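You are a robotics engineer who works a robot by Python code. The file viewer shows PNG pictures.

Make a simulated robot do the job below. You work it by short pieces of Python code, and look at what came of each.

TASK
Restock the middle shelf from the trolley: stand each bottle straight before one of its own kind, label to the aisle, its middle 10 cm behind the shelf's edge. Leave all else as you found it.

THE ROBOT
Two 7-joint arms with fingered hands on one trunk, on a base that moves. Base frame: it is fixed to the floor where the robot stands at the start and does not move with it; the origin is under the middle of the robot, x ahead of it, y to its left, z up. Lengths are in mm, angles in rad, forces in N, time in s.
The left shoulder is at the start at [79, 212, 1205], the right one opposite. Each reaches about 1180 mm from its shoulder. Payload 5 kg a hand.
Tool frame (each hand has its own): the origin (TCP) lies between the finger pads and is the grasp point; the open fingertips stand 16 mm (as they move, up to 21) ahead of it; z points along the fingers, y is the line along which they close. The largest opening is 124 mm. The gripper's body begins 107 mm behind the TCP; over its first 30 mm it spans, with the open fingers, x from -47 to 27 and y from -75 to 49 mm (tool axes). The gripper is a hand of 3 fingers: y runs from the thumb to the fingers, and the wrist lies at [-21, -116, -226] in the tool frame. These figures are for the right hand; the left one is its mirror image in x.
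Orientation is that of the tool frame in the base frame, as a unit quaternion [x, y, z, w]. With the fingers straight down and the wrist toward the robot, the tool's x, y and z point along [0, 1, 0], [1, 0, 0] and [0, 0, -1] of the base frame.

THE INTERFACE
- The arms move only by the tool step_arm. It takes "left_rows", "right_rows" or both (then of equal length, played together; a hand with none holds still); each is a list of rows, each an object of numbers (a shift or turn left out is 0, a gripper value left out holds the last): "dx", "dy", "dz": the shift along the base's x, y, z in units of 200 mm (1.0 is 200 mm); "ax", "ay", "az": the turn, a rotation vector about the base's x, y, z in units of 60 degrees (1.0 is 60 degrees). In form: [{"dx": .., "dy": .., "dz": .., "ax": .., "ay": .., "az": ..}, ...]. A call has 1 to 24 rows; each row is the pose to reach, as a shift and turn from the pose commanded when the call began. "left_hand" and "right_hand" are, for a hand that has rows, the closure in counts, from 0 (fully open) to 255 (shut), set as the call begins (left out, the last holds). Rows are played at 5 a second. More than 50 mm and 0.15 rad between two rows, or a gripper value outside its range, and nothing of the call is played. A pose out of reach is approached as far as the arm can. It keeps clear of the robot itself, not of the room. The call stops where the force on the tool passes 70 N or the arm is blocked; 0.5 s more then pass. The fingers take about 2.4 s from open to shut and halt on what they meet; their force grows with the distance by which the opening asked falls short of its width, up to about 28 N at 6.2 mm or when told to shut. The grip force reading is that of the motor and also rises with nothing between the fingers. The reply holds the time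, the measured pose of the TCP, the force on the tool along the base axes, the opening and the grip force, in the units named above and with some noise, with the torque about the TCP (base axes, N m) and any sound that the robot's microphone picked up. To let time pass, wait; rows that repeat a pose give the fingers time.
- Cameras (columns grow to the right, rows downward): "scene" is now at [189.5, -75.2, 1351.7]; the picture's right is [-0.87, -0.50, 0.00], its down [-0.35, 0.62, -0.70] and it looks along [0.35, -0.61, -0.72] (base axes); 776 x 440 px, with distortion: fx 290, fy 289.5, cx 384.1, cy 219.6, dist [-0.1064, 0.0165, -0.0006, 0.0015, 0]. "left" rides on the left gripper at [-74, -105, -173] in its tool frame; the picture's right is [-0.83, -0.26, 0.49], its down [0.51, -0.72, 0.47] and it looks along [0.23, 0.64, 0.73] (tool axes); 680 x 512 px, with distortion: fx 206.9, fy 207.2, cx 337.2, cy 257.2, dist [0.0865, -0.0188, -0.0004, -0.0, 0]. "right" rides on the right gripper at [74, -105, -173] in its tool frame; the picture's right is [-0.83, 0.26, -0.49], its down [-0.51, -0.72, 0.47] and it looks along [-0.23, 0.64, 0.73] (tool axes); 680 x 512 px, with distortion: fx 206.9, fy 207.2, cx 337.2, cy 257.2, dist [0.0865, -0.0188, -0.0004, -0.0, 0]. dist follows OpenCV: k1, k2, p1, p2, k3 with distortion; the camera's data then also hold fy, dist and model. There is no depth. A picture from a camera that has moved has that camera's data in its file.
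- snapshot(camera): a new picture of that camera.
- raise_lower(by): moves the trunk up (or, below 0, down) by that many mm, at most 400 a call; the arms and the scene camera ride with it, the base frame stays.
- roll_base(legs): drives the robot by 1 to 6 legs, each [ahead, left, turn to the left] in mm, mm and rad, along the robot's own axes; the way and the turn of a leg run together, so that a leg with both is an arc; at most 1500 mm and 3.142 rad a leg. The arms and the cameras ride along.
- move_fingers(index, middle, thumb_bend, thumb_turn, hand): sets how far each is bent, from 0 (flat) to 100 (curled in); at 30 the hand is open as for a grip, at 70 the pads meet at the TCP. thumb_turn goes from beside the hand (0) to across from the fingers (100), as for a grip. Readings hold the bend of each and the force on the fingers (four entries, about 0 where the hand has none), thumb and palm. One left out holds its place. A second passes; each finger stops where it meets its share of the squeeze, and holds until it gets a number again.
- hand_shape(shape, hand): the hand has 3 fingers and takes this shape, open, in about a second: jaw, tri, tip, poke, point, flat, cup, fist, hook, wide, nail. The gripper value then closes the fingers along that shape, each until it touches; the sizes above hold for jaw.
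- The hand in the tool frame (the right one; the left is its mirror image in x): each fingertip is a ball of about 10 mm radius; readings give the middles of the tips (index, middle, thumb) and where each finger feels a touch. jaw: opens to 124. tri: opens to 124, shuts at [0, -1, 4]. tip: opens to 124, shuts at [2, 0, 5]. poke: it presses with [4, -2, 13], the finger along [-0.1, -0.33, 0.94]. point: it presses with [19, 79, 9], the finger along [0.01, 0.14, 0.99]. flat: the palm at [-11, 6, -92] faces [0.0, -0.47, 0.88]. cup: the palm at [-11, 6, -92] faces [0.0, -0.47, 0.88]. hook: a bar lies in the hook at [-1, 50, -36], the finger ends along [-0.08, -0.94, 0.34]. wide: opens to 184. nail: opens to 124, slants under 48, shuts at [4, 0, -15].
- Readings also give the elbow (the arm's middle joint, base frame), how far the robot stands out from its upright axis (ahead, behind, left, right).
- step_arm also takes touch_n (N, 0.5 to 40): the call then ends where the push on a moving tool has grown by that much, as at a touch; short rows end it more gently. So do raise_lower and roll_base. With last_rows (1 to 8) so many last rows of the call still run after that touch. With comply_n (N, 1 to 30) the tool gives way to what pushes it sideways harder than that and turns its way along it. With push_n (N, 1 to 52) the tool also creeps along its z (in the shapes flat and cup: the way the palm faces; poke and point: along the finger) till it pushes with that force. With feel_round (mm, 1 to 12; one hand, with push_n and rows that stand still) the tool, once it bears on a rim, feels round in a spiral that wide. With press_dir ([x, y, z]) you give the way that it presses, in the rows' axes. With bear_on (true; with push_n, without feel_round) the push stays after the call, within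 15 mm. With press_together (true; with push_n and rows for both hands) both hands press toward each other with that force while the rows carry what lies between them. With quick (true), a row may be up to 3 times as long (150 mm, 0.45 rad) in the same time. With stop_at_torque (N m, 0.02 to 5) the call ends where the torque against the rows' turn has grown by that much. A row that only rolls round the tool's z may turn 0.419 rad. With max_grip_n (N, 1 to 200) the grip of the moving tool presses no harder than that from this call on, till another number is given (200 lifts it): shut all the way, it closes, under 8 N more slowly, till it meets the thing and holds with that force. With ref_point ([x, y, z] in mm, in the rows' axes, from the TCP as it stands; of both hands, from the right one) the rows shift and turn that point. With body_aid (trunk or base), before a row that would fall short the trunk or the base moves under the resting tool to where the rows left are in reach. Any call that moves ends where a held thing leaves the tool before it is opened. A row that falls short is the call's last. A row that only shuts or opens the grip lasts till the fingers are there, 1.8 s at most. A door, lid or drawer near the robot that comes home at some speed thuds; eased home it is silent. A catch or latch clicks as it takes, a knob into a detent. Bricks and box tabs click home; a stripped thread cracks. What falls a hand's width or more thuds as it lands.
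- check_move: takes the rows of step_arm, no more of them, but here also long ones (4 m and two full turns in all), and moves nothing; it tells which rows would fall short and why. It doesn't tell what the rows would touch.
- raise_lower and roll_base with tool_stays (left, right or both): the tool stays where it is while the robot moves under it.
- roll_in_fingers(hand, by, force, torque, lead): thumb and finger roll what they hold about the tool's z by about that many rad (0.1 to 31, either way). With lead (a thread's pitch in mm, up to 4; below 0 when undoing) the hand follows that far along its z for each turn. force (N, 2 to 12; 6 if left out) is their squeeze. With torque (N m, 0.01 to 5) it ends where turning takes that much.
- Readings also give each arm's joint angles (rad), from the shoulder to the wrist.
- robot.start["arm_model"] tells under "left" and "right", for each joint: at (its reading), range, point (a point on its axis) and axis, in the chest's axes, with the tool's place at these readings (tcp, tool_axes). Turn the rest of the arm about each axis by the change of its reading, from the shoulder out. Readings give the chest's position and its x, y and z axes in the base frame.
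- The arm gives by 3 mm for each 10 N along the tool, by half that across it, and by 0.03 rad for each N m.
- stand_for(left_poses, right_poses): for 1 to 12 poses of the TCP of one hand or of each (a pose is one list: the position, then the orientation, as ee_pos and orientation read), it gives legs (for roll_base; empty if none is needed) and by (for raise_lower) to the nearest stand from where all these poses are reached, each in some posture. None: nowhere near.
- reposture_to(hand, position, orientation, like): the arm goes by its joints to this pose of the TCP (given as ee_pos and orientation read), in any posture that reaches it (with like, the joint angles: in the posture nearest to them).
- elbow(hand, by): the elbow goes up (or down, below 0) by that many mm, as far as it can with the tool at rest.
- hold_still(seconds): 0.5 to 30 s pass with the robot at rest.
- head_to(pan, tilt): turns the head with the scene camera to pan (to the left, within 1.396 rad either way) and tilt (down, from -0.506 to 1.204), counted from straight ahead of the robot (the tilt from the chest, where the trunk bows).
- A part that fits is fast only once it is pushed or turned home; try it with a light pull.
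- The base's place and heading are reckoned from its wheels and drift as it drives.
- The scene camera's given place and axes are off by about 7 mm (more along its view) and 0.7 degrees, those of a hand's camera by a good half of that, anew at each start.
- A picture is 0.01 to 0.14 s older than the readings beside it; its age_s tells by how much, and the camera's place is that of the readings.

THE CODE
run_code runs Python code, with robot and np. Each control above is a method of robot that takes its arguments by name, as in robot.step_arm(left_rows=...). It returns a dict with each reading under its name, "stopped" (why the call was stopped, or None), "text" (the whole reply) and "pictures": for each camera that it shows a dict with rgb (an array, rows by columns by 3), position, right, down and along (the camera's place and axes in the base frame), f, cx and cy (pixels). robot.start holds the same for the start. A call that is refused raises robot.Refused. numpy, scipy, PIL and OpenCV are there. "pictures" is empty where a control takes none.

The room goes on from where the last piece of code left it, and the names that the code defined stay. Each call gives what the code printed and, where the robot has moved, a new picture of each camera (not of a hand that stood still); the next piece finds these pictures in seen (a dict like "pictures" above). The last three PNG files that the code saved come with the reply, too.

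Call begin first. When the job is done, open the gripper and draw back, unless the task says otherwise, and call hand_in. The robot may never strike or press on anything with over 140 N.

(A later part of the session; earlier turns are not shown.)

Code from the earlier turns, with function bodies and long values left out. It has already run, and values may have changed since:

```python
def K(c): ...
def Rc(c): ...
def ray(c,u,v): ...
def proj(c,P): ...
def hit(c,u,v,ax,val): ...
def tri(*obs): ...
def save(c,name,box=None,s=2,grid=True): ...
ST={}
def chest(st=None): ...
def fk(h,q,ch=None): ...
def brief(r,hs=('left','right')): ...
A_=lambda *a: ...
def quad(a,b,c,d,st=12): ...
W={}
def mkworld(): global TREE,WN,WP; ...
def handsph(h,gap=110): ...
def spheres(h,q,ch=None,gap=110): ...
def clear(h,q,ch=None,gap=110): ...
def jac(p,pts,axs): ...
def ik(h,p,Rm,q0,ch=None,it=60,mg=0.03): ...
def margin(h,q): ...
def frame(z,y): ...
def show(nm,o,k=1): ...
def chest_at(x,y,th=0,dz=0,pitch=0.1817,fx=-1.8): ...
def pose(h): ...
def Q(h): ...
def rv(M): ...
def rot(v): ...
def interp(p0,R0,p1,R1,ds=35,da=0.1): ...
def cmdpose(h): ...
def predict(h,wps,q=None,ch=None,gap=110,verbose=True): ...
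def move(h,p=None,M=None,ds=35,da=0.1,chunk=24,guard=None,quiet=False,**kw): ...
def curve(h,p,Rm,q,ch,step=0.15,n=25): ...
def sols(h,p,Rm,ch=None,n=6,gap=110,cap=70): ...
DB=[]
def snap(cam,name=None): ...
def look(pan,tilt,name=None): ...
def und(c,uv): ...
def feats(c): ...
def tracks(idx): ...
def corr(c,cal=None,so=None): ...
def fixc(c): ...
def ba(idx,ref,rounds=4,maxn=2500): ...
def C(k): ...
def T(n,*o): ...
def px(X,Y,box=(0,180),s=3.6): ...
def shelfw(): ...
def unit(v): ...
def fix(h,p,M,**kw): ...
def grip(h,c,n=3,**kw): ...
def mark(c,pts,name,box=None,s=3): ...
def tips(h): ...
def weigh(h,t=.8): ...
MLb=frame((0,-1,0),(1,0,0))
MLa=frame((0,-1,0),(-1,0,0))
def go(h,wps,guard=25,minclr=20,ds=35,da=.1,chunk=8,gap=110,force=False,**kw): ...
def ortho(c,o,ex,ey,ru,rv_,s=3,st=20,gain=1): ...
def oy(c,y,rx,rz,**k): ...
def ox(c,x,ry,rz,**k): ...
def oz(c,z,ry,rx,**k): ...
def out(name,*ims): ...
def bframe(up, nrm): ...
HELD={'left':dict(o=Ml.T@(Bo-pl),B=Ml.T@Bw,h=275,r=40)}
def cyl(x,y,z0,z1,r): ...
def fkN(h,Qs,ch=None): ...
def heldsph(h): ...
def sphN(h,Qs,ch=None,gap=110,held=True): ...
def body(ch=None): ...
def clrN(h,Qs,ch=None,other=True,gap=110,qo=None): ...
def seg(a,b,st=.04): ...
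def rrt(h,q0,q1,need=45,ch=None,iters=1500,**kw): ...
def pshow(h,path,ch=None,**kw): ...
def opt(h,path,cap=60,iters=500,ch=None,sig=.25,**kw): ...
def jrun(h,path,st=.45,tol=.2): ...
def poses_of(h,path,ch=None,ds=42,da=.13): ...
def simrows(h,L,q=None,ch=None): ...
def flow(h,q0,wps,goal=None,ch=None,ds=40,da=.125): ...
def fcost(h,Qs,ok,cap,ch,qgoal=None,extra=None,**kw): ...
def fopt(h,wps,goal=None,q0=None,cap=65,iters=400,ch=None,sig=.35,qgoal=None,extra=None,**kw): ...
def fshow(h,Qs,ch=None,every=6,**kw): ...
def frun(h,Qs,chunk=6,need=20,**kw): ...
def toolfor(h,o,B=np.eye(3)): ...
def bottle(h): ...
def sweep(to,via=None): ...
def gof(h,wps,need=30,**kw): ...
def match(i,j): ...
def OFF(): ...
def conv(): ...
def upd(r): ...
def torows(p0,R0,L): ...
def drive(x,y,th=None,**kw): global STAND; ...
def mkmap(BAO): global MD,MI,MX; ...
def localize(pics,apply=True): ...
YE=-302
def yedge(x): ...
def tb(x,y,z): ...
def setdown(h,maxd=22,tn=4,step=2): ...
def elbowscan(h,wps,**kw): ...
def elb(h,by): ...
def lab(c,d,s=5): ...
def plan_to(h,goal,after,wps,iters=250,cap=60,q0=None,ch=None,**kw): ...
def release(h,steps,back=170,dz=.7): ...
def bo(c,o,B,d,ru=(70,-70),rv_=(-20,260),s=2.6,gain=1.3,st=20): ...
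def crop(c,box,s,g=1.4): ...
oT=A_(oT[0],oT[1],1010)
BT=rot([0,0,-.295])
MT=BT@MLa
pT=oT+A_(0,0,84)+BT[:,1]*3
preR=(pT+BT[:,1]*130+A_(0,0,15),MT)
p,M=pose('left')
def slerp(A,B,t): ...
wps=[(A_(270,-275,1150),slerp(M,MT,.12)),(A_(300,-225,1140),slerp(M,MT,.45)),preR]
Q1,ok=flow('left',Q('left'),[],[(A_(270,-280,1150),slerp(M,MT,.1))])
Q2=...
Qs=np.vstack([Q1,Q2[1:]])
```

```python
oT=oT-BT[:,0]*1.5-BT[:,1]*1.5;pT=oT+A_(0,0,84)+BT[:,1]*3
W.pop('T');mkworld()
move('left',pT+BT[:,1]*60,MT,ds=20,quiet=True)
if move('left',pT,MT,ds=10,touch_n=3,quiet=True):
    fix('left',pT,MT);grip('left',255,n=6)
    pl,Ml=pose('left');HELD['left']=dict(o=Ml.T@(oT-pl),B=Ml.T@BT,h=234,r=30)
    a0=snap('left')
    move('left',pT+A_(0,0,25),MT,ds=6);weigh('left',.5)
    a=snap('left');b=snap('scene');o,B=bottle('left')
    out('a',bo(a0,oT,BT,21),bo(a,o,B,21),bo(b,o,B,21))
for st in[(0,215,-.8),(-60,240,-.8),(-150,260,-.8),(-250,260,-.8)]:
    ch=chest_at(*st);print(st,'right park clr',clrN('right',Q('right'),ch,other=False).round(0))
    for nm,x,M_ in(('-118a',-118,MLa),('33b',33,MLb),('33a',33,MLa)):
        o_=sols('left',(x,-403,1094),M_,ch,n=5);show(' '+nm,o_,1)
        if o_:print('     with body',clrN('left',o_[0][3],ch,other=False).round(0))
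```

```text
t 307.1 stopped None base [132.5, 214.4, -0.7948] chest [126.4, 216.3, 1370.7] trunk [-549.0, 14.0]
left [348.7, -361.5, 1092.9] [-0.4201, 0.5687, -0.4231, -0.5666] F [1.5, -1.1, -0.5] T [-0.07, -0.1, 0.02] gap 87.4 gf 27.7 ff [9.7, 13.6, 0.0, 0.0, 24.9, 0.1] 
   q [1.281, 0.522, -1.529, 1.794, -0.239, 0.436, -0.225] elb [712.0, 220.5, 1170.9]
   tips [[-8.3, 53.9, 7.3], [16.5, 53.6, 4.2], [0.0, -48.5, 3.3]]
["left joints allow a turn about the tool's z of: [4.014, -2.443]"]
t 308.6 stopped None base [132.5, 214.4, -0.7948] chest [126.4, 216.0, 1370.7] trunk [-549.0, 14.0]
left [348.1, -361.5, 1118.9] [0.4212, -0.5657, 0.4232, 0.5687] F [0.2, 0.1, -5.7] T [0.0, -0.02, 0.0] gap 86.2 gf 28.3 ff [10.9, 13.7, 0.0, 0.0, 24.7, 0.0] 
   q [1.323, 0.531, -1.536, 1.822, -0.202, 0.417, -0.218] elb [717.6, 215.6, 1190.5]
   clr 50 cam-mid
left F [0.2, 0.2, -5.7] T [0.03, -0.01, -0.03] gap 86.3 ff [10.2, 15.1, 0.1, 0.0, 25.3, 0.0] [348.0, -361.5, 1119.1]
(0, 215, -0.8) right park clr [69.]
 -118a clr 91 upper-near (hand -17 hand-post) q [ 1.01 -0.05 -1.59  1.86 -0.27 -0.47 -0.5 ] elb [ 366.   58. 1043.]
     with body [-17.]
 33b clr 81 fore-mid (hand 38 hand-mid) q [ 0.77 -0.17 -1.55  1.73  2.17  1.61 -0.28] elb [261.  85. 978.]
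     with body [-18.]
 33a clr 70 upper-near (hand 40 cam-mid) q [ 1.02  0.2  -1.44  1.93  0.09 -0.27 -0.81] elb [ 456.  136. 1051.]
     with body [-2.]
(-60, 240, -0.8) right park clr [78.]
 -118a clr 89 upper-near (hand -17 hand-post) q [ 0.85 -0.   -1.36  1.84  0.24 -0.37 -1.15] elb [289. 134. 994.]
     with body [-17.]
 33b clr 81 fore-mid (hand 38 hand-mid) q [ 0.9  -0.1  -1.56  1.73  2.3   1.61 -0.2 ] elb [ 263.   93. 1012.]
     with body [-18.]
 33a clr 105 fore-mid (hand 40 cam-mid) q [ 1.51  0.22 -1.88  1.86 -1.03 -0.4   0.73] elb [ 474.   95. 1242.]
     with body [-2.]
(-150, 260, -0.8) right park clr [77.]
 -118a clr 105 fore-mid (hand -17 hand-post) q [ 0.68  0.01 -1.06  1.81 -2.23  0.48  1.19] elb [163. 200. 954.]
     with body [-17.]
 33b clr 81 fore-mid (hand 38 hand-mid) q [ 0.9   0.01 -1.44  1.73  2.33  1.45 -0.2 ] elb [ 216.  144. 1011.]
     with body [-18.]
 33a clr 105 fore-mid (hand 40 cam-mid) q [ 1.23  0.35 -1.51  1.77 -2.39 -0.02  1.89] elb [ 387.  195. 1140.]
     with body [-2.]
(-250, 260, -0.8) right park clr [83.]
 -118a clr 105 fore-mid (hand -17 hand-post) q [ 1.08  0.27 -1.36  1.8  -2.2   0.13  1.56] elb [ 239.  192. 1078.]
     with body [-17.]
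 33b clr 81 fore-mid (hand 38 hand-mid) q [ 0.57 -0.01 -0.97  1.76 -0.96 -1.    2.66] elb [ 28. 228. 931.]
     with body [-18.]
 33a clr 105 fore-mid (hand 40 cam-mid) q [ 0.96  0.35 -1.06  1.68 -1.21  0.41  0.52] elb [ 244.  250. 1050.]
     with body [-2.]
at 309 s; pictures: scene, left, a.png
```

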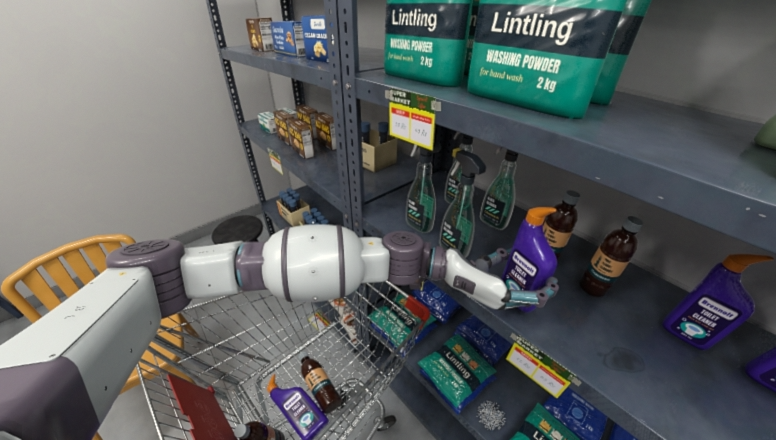

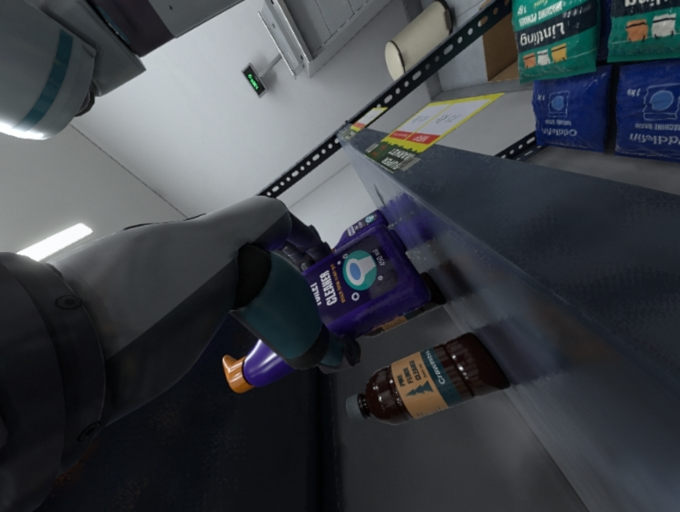

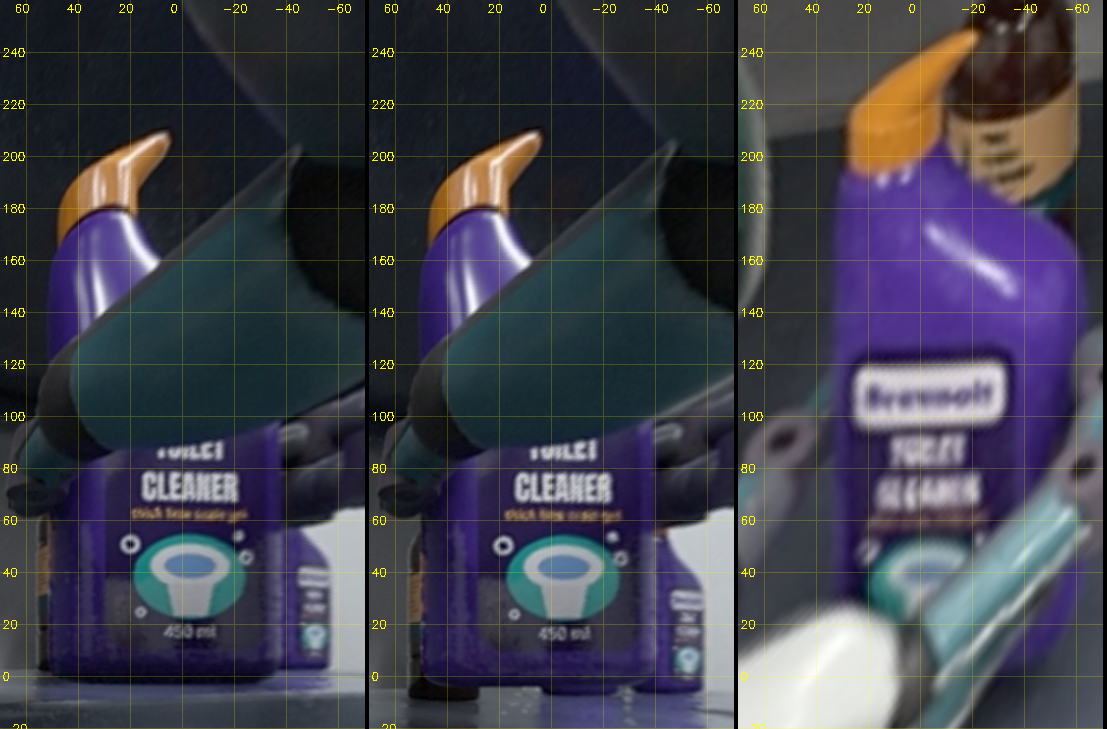

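```python
d=HELD['left'];d['o']=d['o']-d['B'][:,0]*3.5
out('a',oy('s_51',-307,(100,-320),(900,1450),s=1.7,gain=1.3),oy('s11',-307,(100,-320),(900,1450),s=1.7,gain=1.3))
out('b',oy('s_51',-566,(120,-220),(990,1260),s=2.2,gain=1.5),oy('s8',-566,(120,-220),(990,1260),s=2.2,gain=1.5))
out('c',oz('r_47',0,(300,-700),(-700,300),s=.9,st=100,gain=1.8))
```

```text
at 309 s; pictures: a.png, b.png, c.png
```

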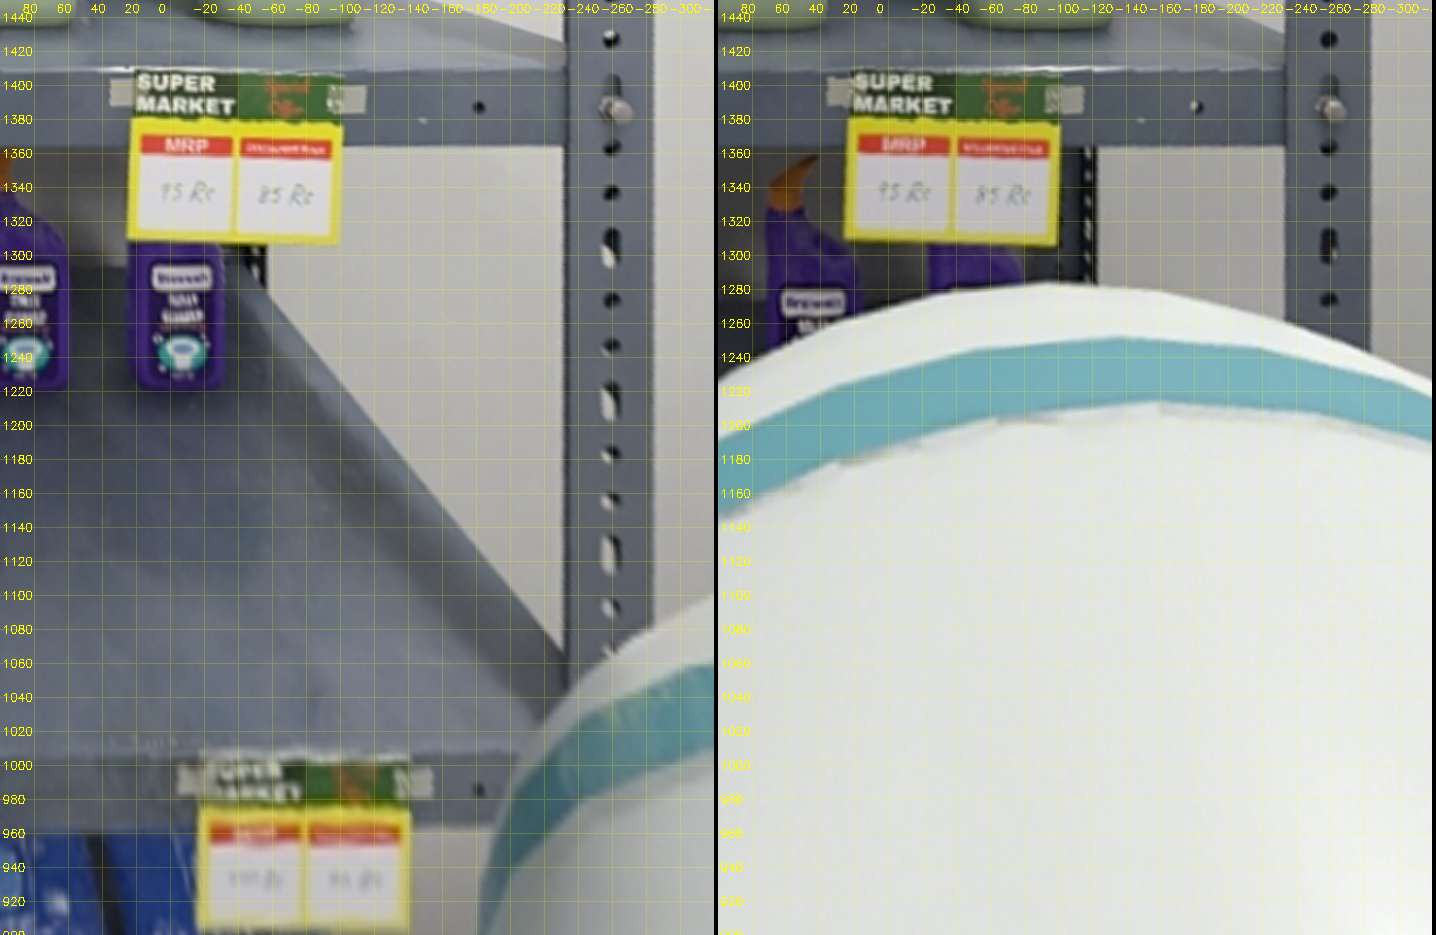

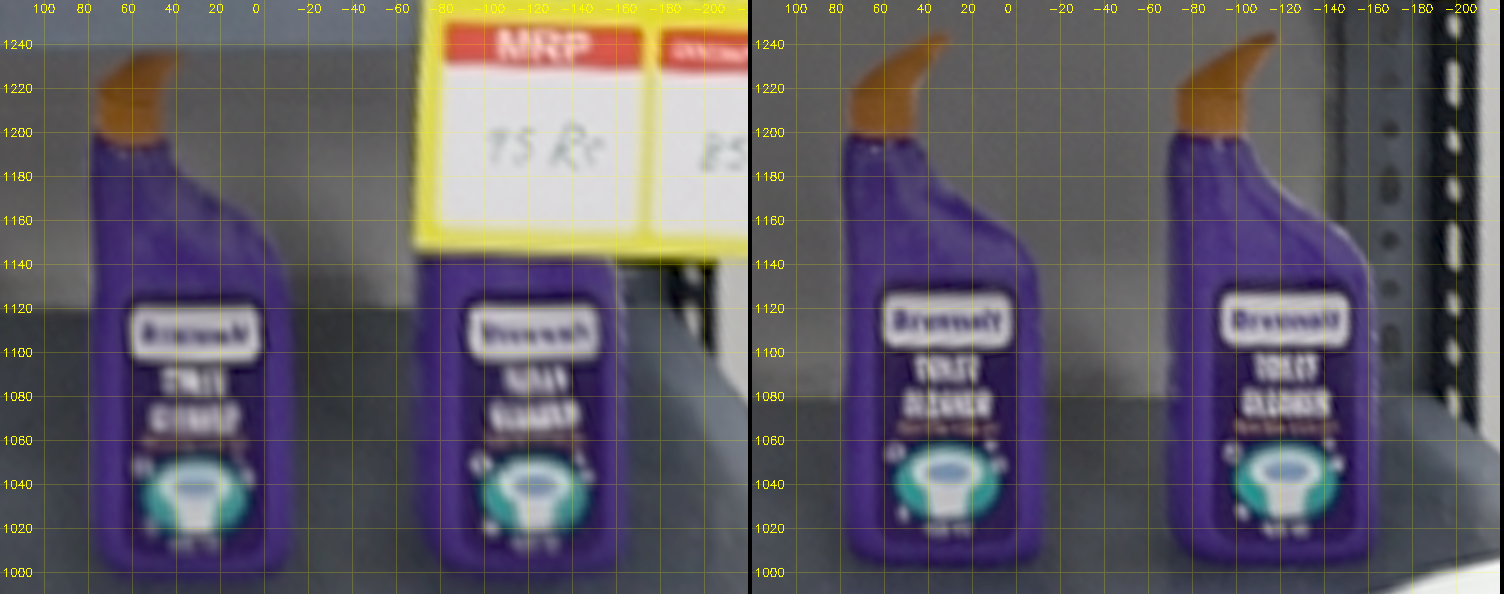

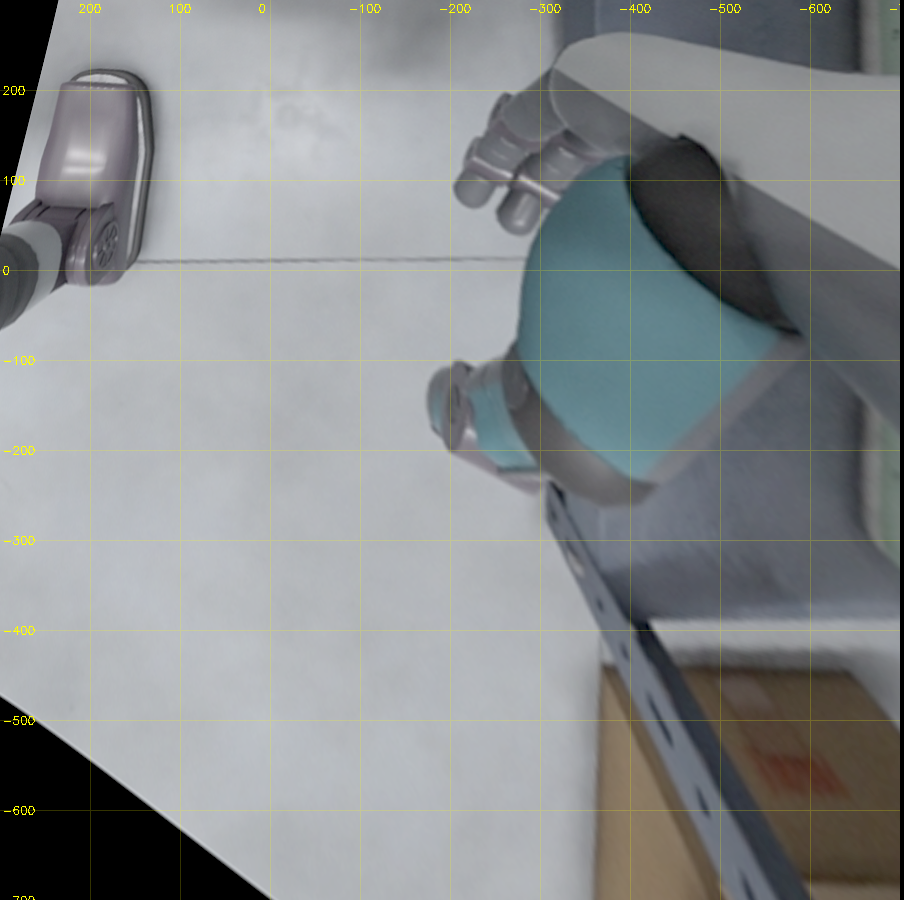

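```python
W['post']=np.vstack([quad((795,YE,0),(900,YE,0),(900,YE,1900),(795,YE,1900)),quad((-232,YE-4,0),(-286,YE-4,0),(-286,YE-4,1900),(-232,YE-4,1900))])
W['box']=quad((-420,-350,0),(-900,-350,0),(-900,-350,500),(-420,-350,500),20)
W['up']=np.vstack([quad((-285,YE,1364),(1800,YE,1364),(1800,-650,1364),(-285,-650,1364),15),quad((-285,YE,1364),(1800,YE,1364),(1800,YE-10,1800),(-285,YE-10,1800),15),
  quad((575,YE,1364),(703,YE,1364),(703,YE,1306),(575,YE,1306)),quad((-102,YE,1364),(25,YE,1364),(25,YE,1306),(-102,YE,1306))]);mkworld()
if gof('left',[toolfor('left',(345,-280,1045),BT),tb(300,-225,1055)],need=15,ds=20,gap=90):
    if sweep((-190,250,-.795))>35:
        drive(-190,250)
        b=look(-0.3,0.6);b2=look(-.8,.6);a=snap('left');localize([b,b2,a])
        o,B=bottle('left');print(o,rv(B))
        out('a',oy(b2,-566,(120,-220),(990,1260),s=2.2,gain=1.5),oy('s_51',-566,(120,-220),(990,1260),s=2.2,gain=1.5))
        out('b',bo(a,o,B,21),bo(b,o,B,21),bo(a,o,B,0),bo(b,o,B,0))
```

```text
plan ok True clr 23 margin 0.17 q [ 1.16  0.72 -1.53  2.35 -0.28 -0.2  -0.3 ] elb [ 721.  324. 1155.]
t 311.8 stopped None base [132.5, 214.4, -0.7948] chest [128.0, 216.7, 1369.7] trunk [-549.0, 14.0]
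left [299.8, -226.0, 1137.3] [0.5013, -0.4967, 0.5023, 0.4997] F [0.8, -0.3, -5.7] T [0.02, -0.01, 0.0] gap 86.2 gf 27.9 ff [9.8, 14.8, 0.1, 0.0, 24.7, 0.0] 
   q [1.148, 0.716, -1.527, 2.344, -0.293, -0.197, -0.286] elb [722.0, 320.6, 1147.7]
   clr 82 upper-handle
sweep clr left,right,body [40. 71. 80.]
t 314.7 stopped None base [-198.3, 250.0, -0.7968] chest [-202.2, 253.9, 1369.4] trunk [-549.0, 14.0]
loc [ 7.9 -1.1 26.7] was [ 5.9 -2.8 25.2] inl 224 of 599 med 0.43
[ -27.685 -187.009 1053.92 ] [-0.004  0.005  0.009]
at 317 s; pictures: scene, right, left, a.png, b.png
```

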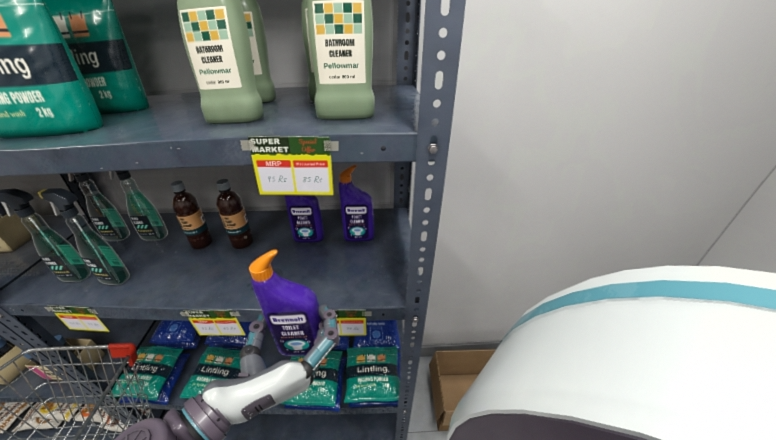

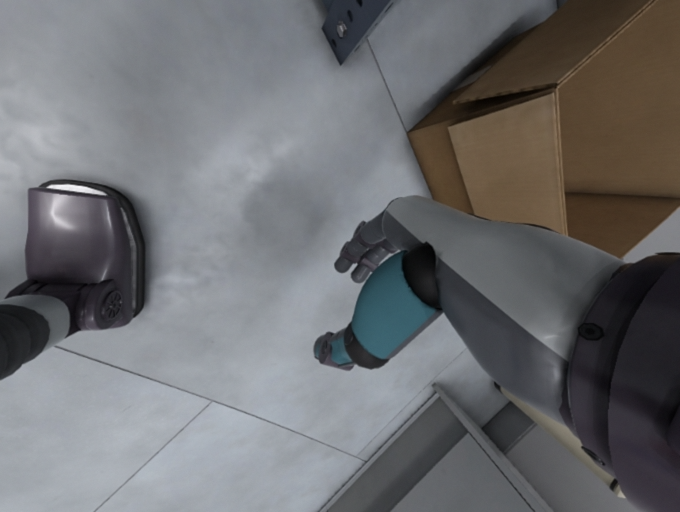

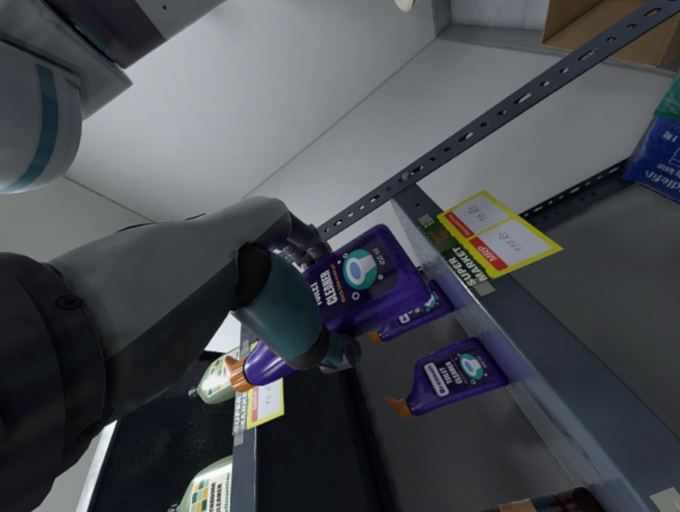

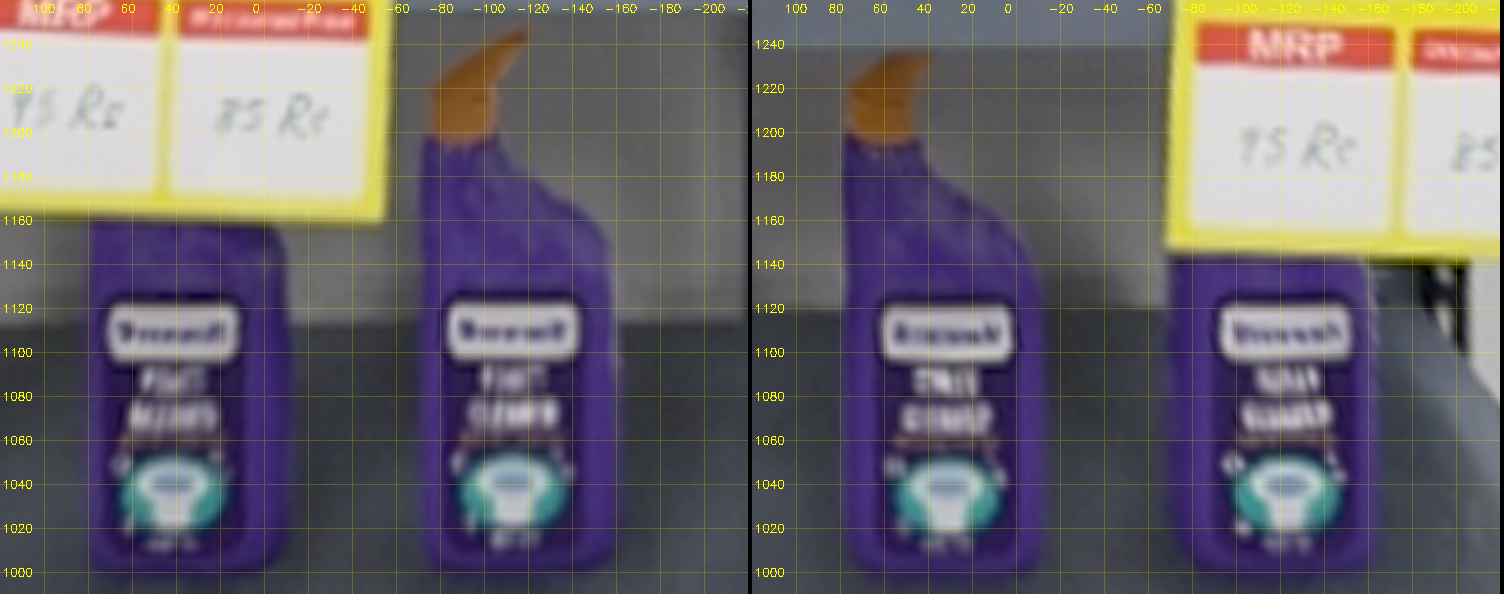

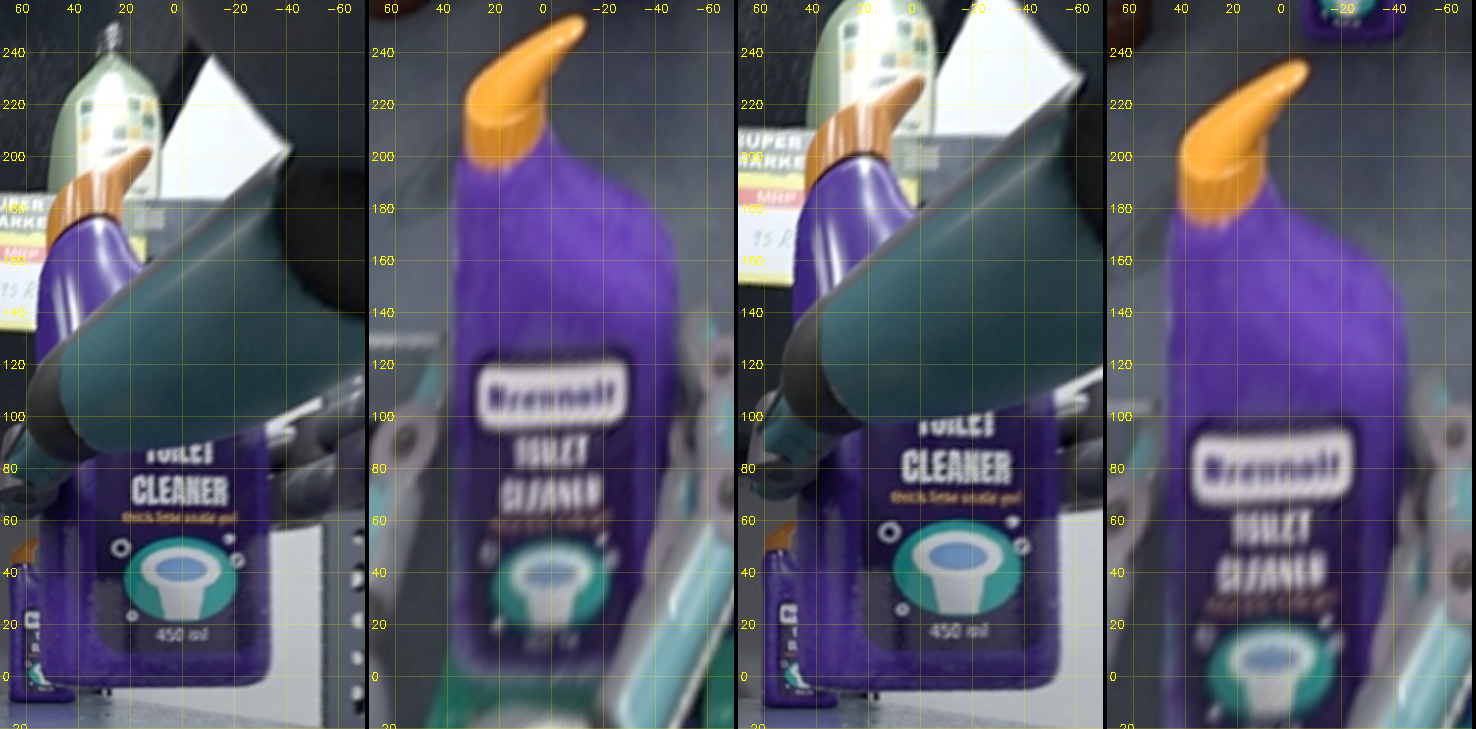

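```python
xs=-117;ys=yedge(xs)-100
if gof('left',[tb(xs,-260,1045),tb(xs,ys,1032)],need=15,ds=20,gap=90):
    fix('left',*tb(xs,ys,1026));weigh('left',.5)
    setdown('left',tn=3.5)
    a=snap('left');b=snap('scene')
    out('a',oy(a,ys+21,(-40,-200),(990,1280),s=2.6,gain=1.3),oy(b,ys+21,(-40,-200),(990,1280),s=2.6,gain=1.3))
```

```text
plan ok True clr 19 margin 0.17 q [ 1.23  0.22 -1.54  1.84 -0.24 -0.2  -0.27] elb [ 304.  143. 1132.]
t 321.2 stopped None base [-196.8, 251.3, -0.7953] chest [-199.7, 255.5, 1369.6] trunk [-549.0, 14.0]
left [-113.3, -405.4, 1114.2] [0.5009, -0.4956, 0.5039, 0.4996] F [-0.1, 0.3, -5.0] T [0.01, 0.02, 0.04] gap 85.1 gf 28.2 ff [9.6, 14.2, 0.0, 0.1, 23.9, 0.0] 
   q [1.215, 0.216, -1.531, 1.84, -0.234, -0.19, -0.298] elb [300.2, 141.6, 1126.0]
   clr 43 cam-mid
left F [0.3, -0.2, -5.5] T [0.03, -0.01, -0.03] gap 85.1 ff [9.7, 14.3, 0.0, 0.0, 23.9, 0.0] [-113.3, -406.8, 1108.9]
stopped: stopped in row 10 (left hand): the force on the tool changed by as much as was asked; the commanded pose now lies on the row's line, as far along as the tool got
left F [0.8, 0.7, -2.7] T [-0.01, 0.04, 0.01] gap 83.6 ff [9.8, 14.4, 0.0, 0.0, 24.9, 0.1] [-114.4, -406.6, 1094.1]
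base [-116.8 -407.5 1011.2] tilt [ 0.001 -0.004  0.01 ]
at 326 s; pictures: scene, left, a.png
```

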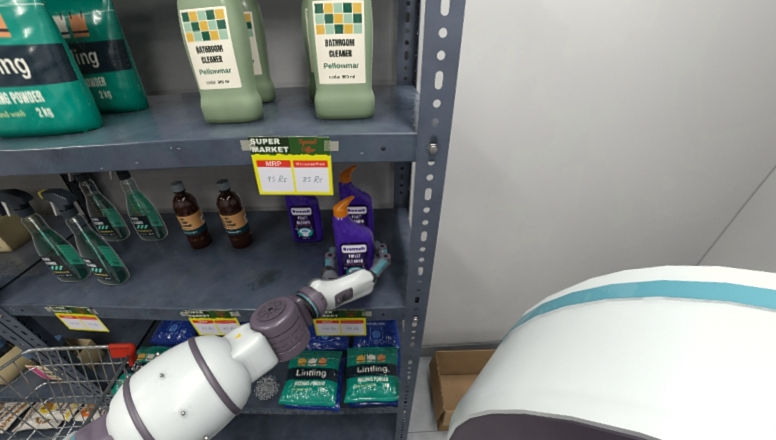

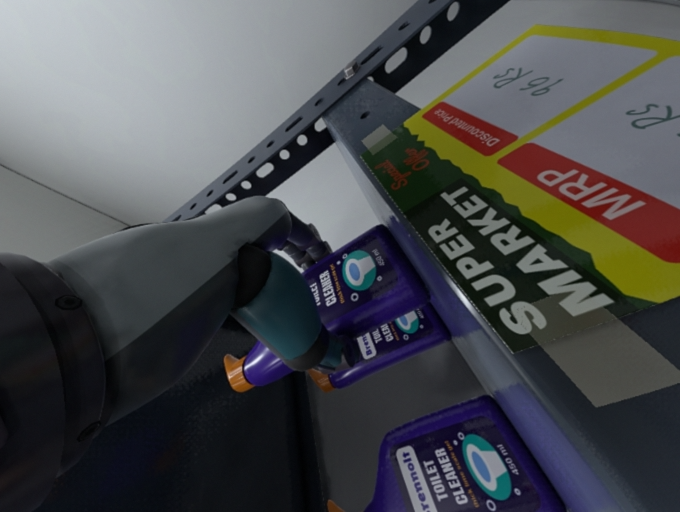

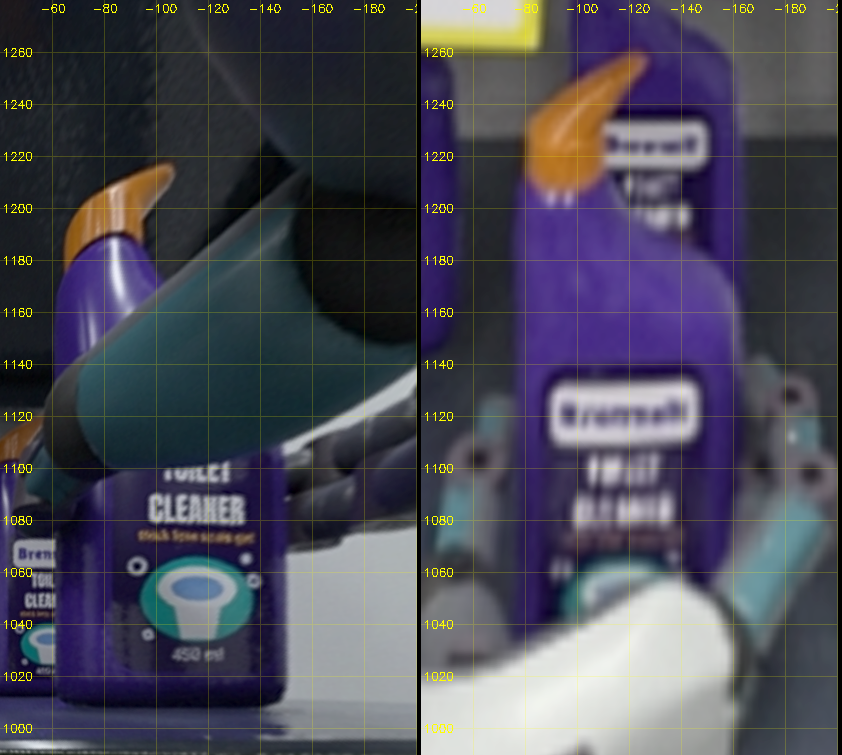

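```python
release('left',[70,50,25],190)
robot.hold_still(seconds=.5)
a=snap('left');b=snap('scene')
out('a',oy(a,ys+21,(-40,-200),(990,1280),s=2.6,gain=1.3),oy(b,ys+21,(-40,-200),(990,1280),s=2.6,gain=1.3))
W['P2']=cyl(-117,-407,1010,1245,42);mkworld()
# B1 close-ups, for the next grip
Ls=[c for c in DB if c['cam']=='left']
out('b',*[oz(c,605,(170,-50),(530,800),s=2.3,gain=1.3) for c in('l_78','l_80','lb')])
```

```text
left F [0.5, 0.8, -0.7] T [0.01, 0.05, -0.03] gap 83.5 ff [9.9, 14.2, 0.1, 0.0, 24.9, 0.1] [-114.3, -406.6, 1093.9]
gap 113.8 [0.0, 0.0, 0.1, 0.0, 0.0, 0.0] [[-7.7, 66.3, 5.0], [16.1, 65.2, 4.8], [-0.6, -67.0, 3.9]]
plan ok True clr 41 margin 0.20 q [ 1.14  0.49 -1.59  2.31 -0.28 -0.4  -0.36] elb [ 355.  268. 1115.]
t 334.7 stopped None base [-196.8, 251.3, -0.7953] chest [-200.0, 254.9, 1369.6] trunk [-549.0, 14.0]
left [-117.3, -216.1, 1129.4] [0.5017, -0.4993, 0.5046, 0.4943] F [0.1, -0.6, -0.4] T [0.01, 0.03, 0.01] gap 113.8 gf 0.0 ff [0.0, 0.0, 0.1, 0.0, 0.1, 0.0] 
   q [1.14, 0.487, -1.593, 2.314, -0.269, -0.403, -0.368] elb [354.2, 266.4, 1114.4]
   clr 83 upper-handle
at 335 s; pictures: scene, left, a.png, b.png
```

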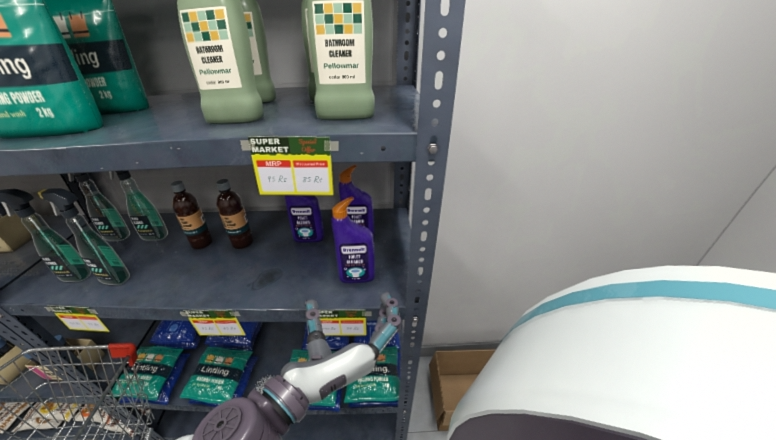

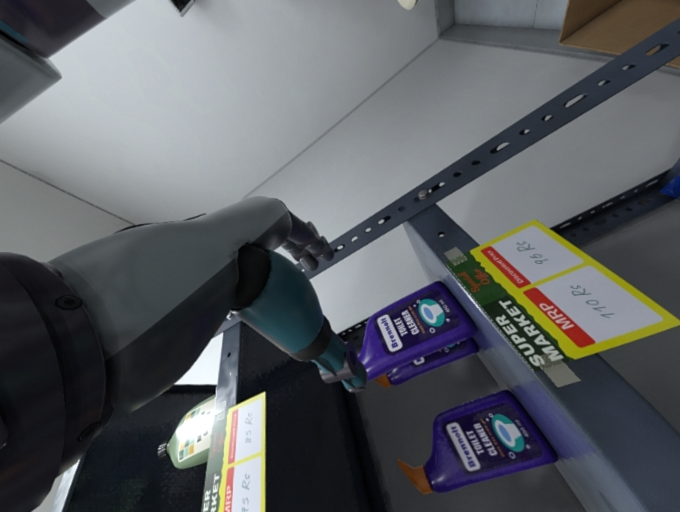

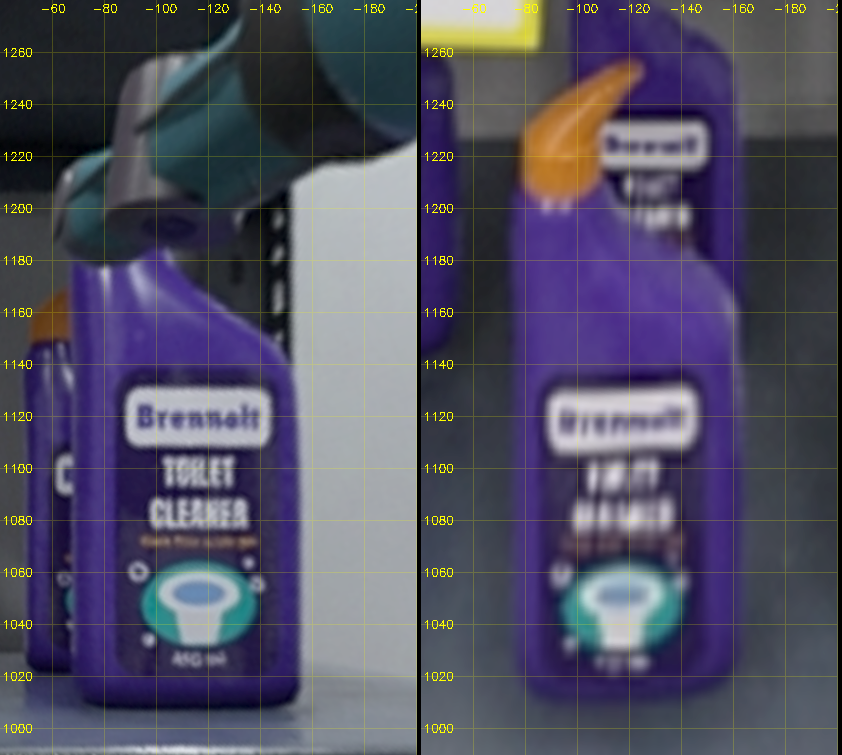

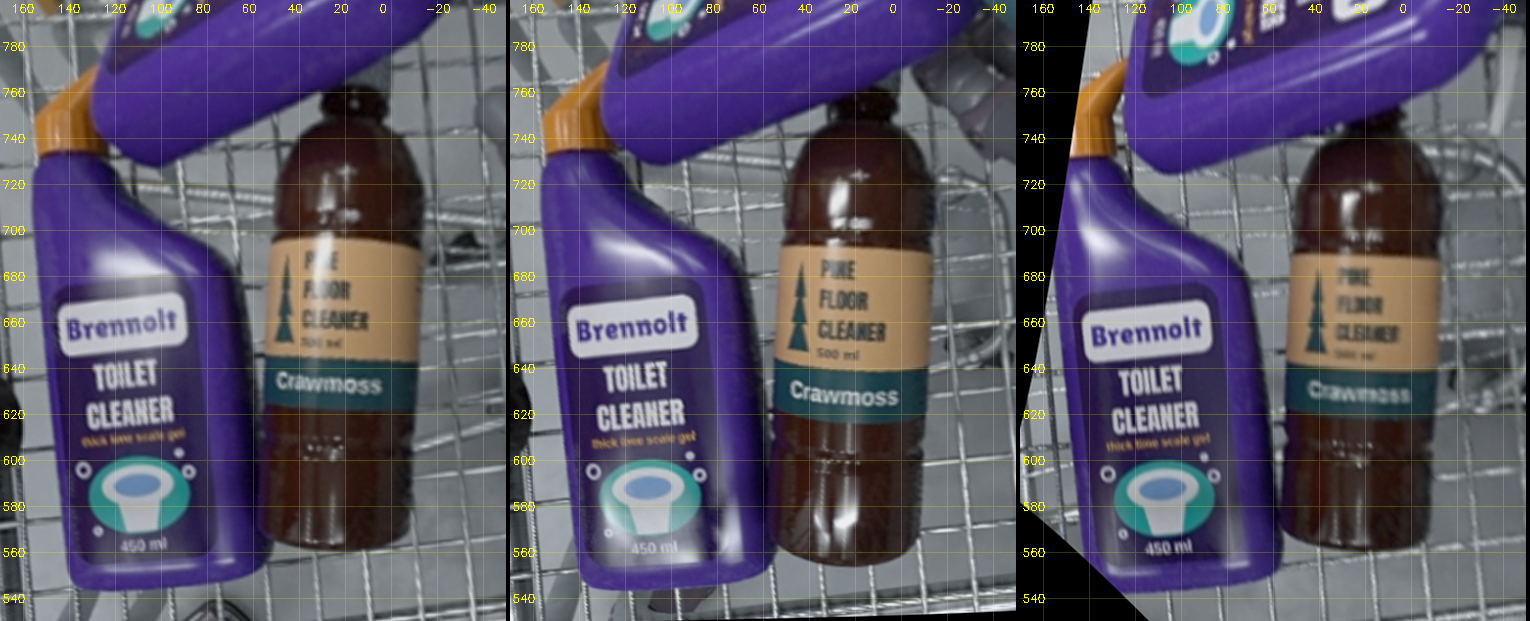

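```python
gof('left',[(A_(20,-190,1160),MLa)],need=20)
if sweep((130,215,-.795))>35:
    drive(130,215)
    b=look(0.1,0.65);b2=look(0.45,1.0);a=snap('left');localize([b,b2,a])
    W.pop('B1');mkworld()
    rho=np.radians(15)
    Bb=bframe((1,-.05,0),(0,0,1));ob=A_(570,24,605)
    MB=Bb@rot([0,0,rho])@MLa;print(MB.round(2))
    pB=ob+Bb[:,2]*108-MB[:,2]*6.5
    preB=(pB-MB[:,2]*130,MB)
    o=sols('left',pB,MB,n=8,gap=75);show('B1',o,3)
    Qs=plan_to('left',[preB],[(pB,MB)],[A_(1.5,1.1,-1.9,2.1,0,-.4,.3),A_(1.5,.9,-2.2,1.85,.2,-.6,1.1)],iters=250,gap=75)
```

```text
plan ok True clr 59 margin 0.18 q [ 1.22  0.79 -1.5   2.32 -0.2  -0.1  -0.28] elb [ 409.  384. 1186.]
t 336.7 stopped None base [-196.8, 251.3, -0.7953] chest [-199.6, 255.1, 1370.0] trunk [-549.0, 14.0]
left [20.6, -190.4, 1159.8] [-0.5009, 0.5016, -0.4979, -0.4996] F [-0.6, 1.1, 0.3] T [0.02, -0.02, 0.01] gap 113.8 gf 0.0 ff [0.1, 0.1, 0.0, 0.1, 0.0, 0.0] 
   q [1.232, 0.784, -1.506, 2.32, -0.178, -0.098, -0.293] elb [409.7, 383.9, 1187.7]
   clr 70 upper-handle
sweep clr left,right,body [70. 72. 80.]
t 339.2 stopped None base [128.5, 212.5, -0.7963] chest [125.4, 214.6, 1370.7] trunk [-549.0, 14.0]
loc [ 7.8  1.6 27.7] was [ 7.9 -1.1 26.7] inl 490 of 778 med 0.24
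[[ 1.   -0.05  0.01]
 [-0.05 -0.96  0.26]
 [ 0.   -0.26 -0.97]]
B1 clr 80 fore-rear (hand 117 cam-near) q [ 1.31  0.8  -2.12  1.54  0.93 -0.37  0.39] elb [ 742.  353. 1197.]
B1 clr 56 upper-handle (hand 117 cam-near) q [ 1.16  0.84 -1.89  1.54  0.97 -0.46  0.22] elb [ 728.  388. 1166.]
B1 clr -41 fore-rear (hand 117 cam-near) q [ 0.22  0.35 -0.2   1.54 -2.55  1.22  2.44] elb [443. 424. 917.]
t 12 cost 2.9 ok True
0 clr 98 [ 1.23  0.78 -1.51  2.32 -0.18 -0.09 -0.3 ] tcp [ 347. -227. 1159.] elb [ 739.  345. 1189.]
4 clr 83 [ 1.57  0.89 -1.8   2.28  0.1  -0.32 -0.19] tcp [ 493. -221. 1096.] elb [ 768.  370. 1301.]
8 clr 72 [ 1.65  0.98 -1.87  2.21  0.3  -0.47 -0.1 ] tcp [ 616. -186. 1054.] elb [ 768.  407. 1327.]
12 clr 87 [ 1.58  0.95 -1.95  2.05  0.56 -0.42  0.04] tcp [ 633. -143.  917.] elb [ 766.  396. 1301.]
16 clr 92 [ 1.49  0.92 -2.03  1.89  0.82 -0.38  0.18] tcp [643. -79. 799.] elb [ 762.  390. 1272.]
20 clr 124 [ 1.47  0.89 -2.07  1.76  1.04 -0.56  0.34] tcp [676. -17. 737.] elb [ 760.  377. 1260.]
min clr 63 at 9 minmargin 0.20 maxstep 0.10
after True
0 clr 124 [ 1.47  0.89 -2.07  1.76  1.04 -0.56  0.34] tcp [676. -17. 737.] elb [ 760.  377. 1260.]
4 clr 76 [ 1.28  0.81 -2.08  1.54  0.94 -0.38  0.36] tcp [678.  17. 611.] elb [ 740.  360. 1191.]
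min clr 76 at 4 minmargin 0.49 maxstep 0.06
at 342 s; pictures: scene, right, left
```

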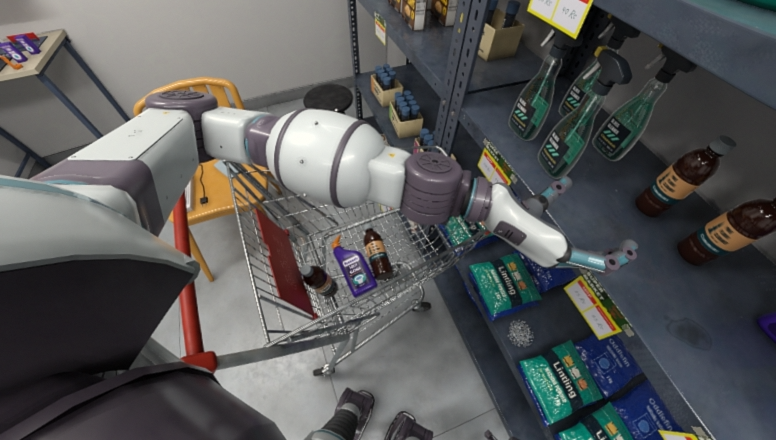

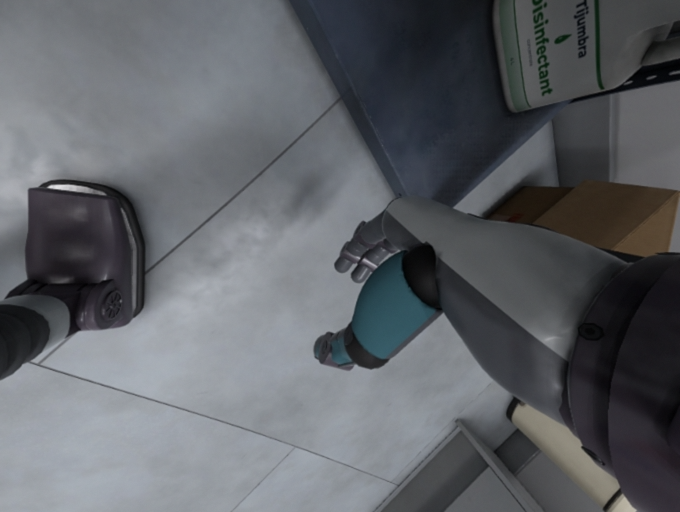

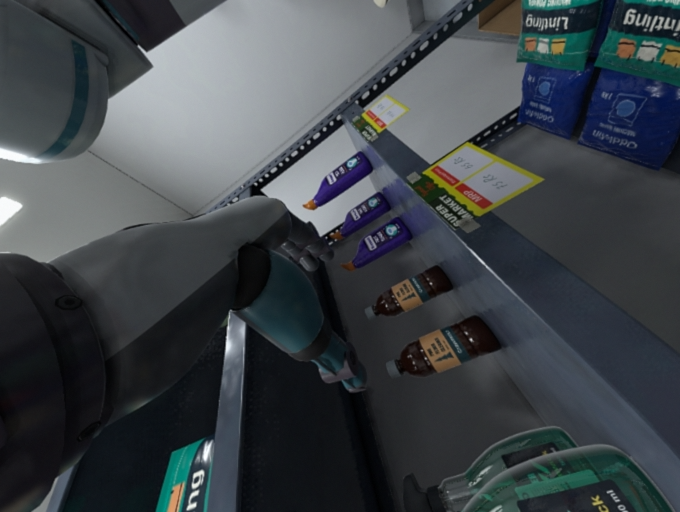

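```python
grip('left',90,n=2)
if frun('left',Qs,need=25,gap=80):
    fix('left',*preB);a1=snap('left')
    move('left',pB-MB[:,2]*65,MB,ds=15);fix('left',pB-MB[:,2]*65,MB)
    a=snap('left');b=snap('scene')
    out('a',*[oz(c,603,(170,-50),(530,800),s=2.3,gain=1.3) for c in(a1,a,b)])
    fin=[pB+MB@np.array(t) for t in ST['left_fingertips']];print(np.round(fin))
    ln=[np.array([t,f]) for t,f in zip(tips('left'),fin)]
    mark(a,ln+[[ob,ob+Bb[:,2]*205]],'b',(200,200,560,480),4)
```

```text
t 343.6 stopped None base [127.7, 217.1, -0.7983] chest [128.6, 217.9, 1370.3] trunk [-549.0, 14.0]
left [347.3, -229.2, 1159.2] [-0.4982, 0.5033, -0.4981, -0.5003] F [-0.5, -0.1, 1.0] T [-0.02, 0.0, -0.01] gap 81.0 gf 0.0 ff [0.1, 0.0, 0.0, 0.1, 0.1, 0.0] 
   q [1.234, 0.785, -1.51, 2.318, -0.178, -0.091, -0.295] elb [738.0, 344.5, 1191.4]
   tips [[-8.3, 49.6, 5.8], [14.4, 49.6, 5.2], [0.2, -50.5, 4.3]]
["left joints allow a turn about the tool's z of: [2.967, -1.92]"]
t 349.9 stopped None base [127.7, 217.0, -0.7983] chest [128.4, 217.4, 1370.8] trunk [-549.0, 14.0]
left [675.1, -16.4, 736.1] [0.9909, -0.0253, -0.0008, -0.1319] F [-0.7, 0.0, 0.2] T [0.03, 0.03, 0.04] gap 80.5 gf 0.1 ff [0.1, 0.0, 0.1, 0.0, 0.0, 0.1] 
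   q [1.456, 0.897, -2.042, 1.763, 1.052, -0.567, 0.316] elb [759.3, 380.7, 1256.8]
   clr [125.] dq [-0.01  0.01  0.03  0.    0.01 -0.01 -0.02]
t 351.8 stopped None base [127.7, 217.0, -0.7983] chest [128.2, 217.4, 1371.0] trunk [-549.0, 14.0]
left [676.9, 0.5, 675.8] [0.9913, -0.0253, 0.0052, -0.1291] F [0.0, 0.0, 0.4] T [0.0, 0.02, 0.0] gap 80.5 gf 0.2 ff [0.1, 0.0, 0.0, 0.0, 0.0, 0.1] 
   q [1.354, 0.862, -2.046, 1.663, 0.977, -0.485, 0.335] elb [749.8, 374.7, 1223.3]
   clr 102 fore-rear
[[667. -29. 593.]
 [691. -30. 594.]
 [680.  67. 620.]]
at 352 s; pictures: scene, left, a.png, b.png
```

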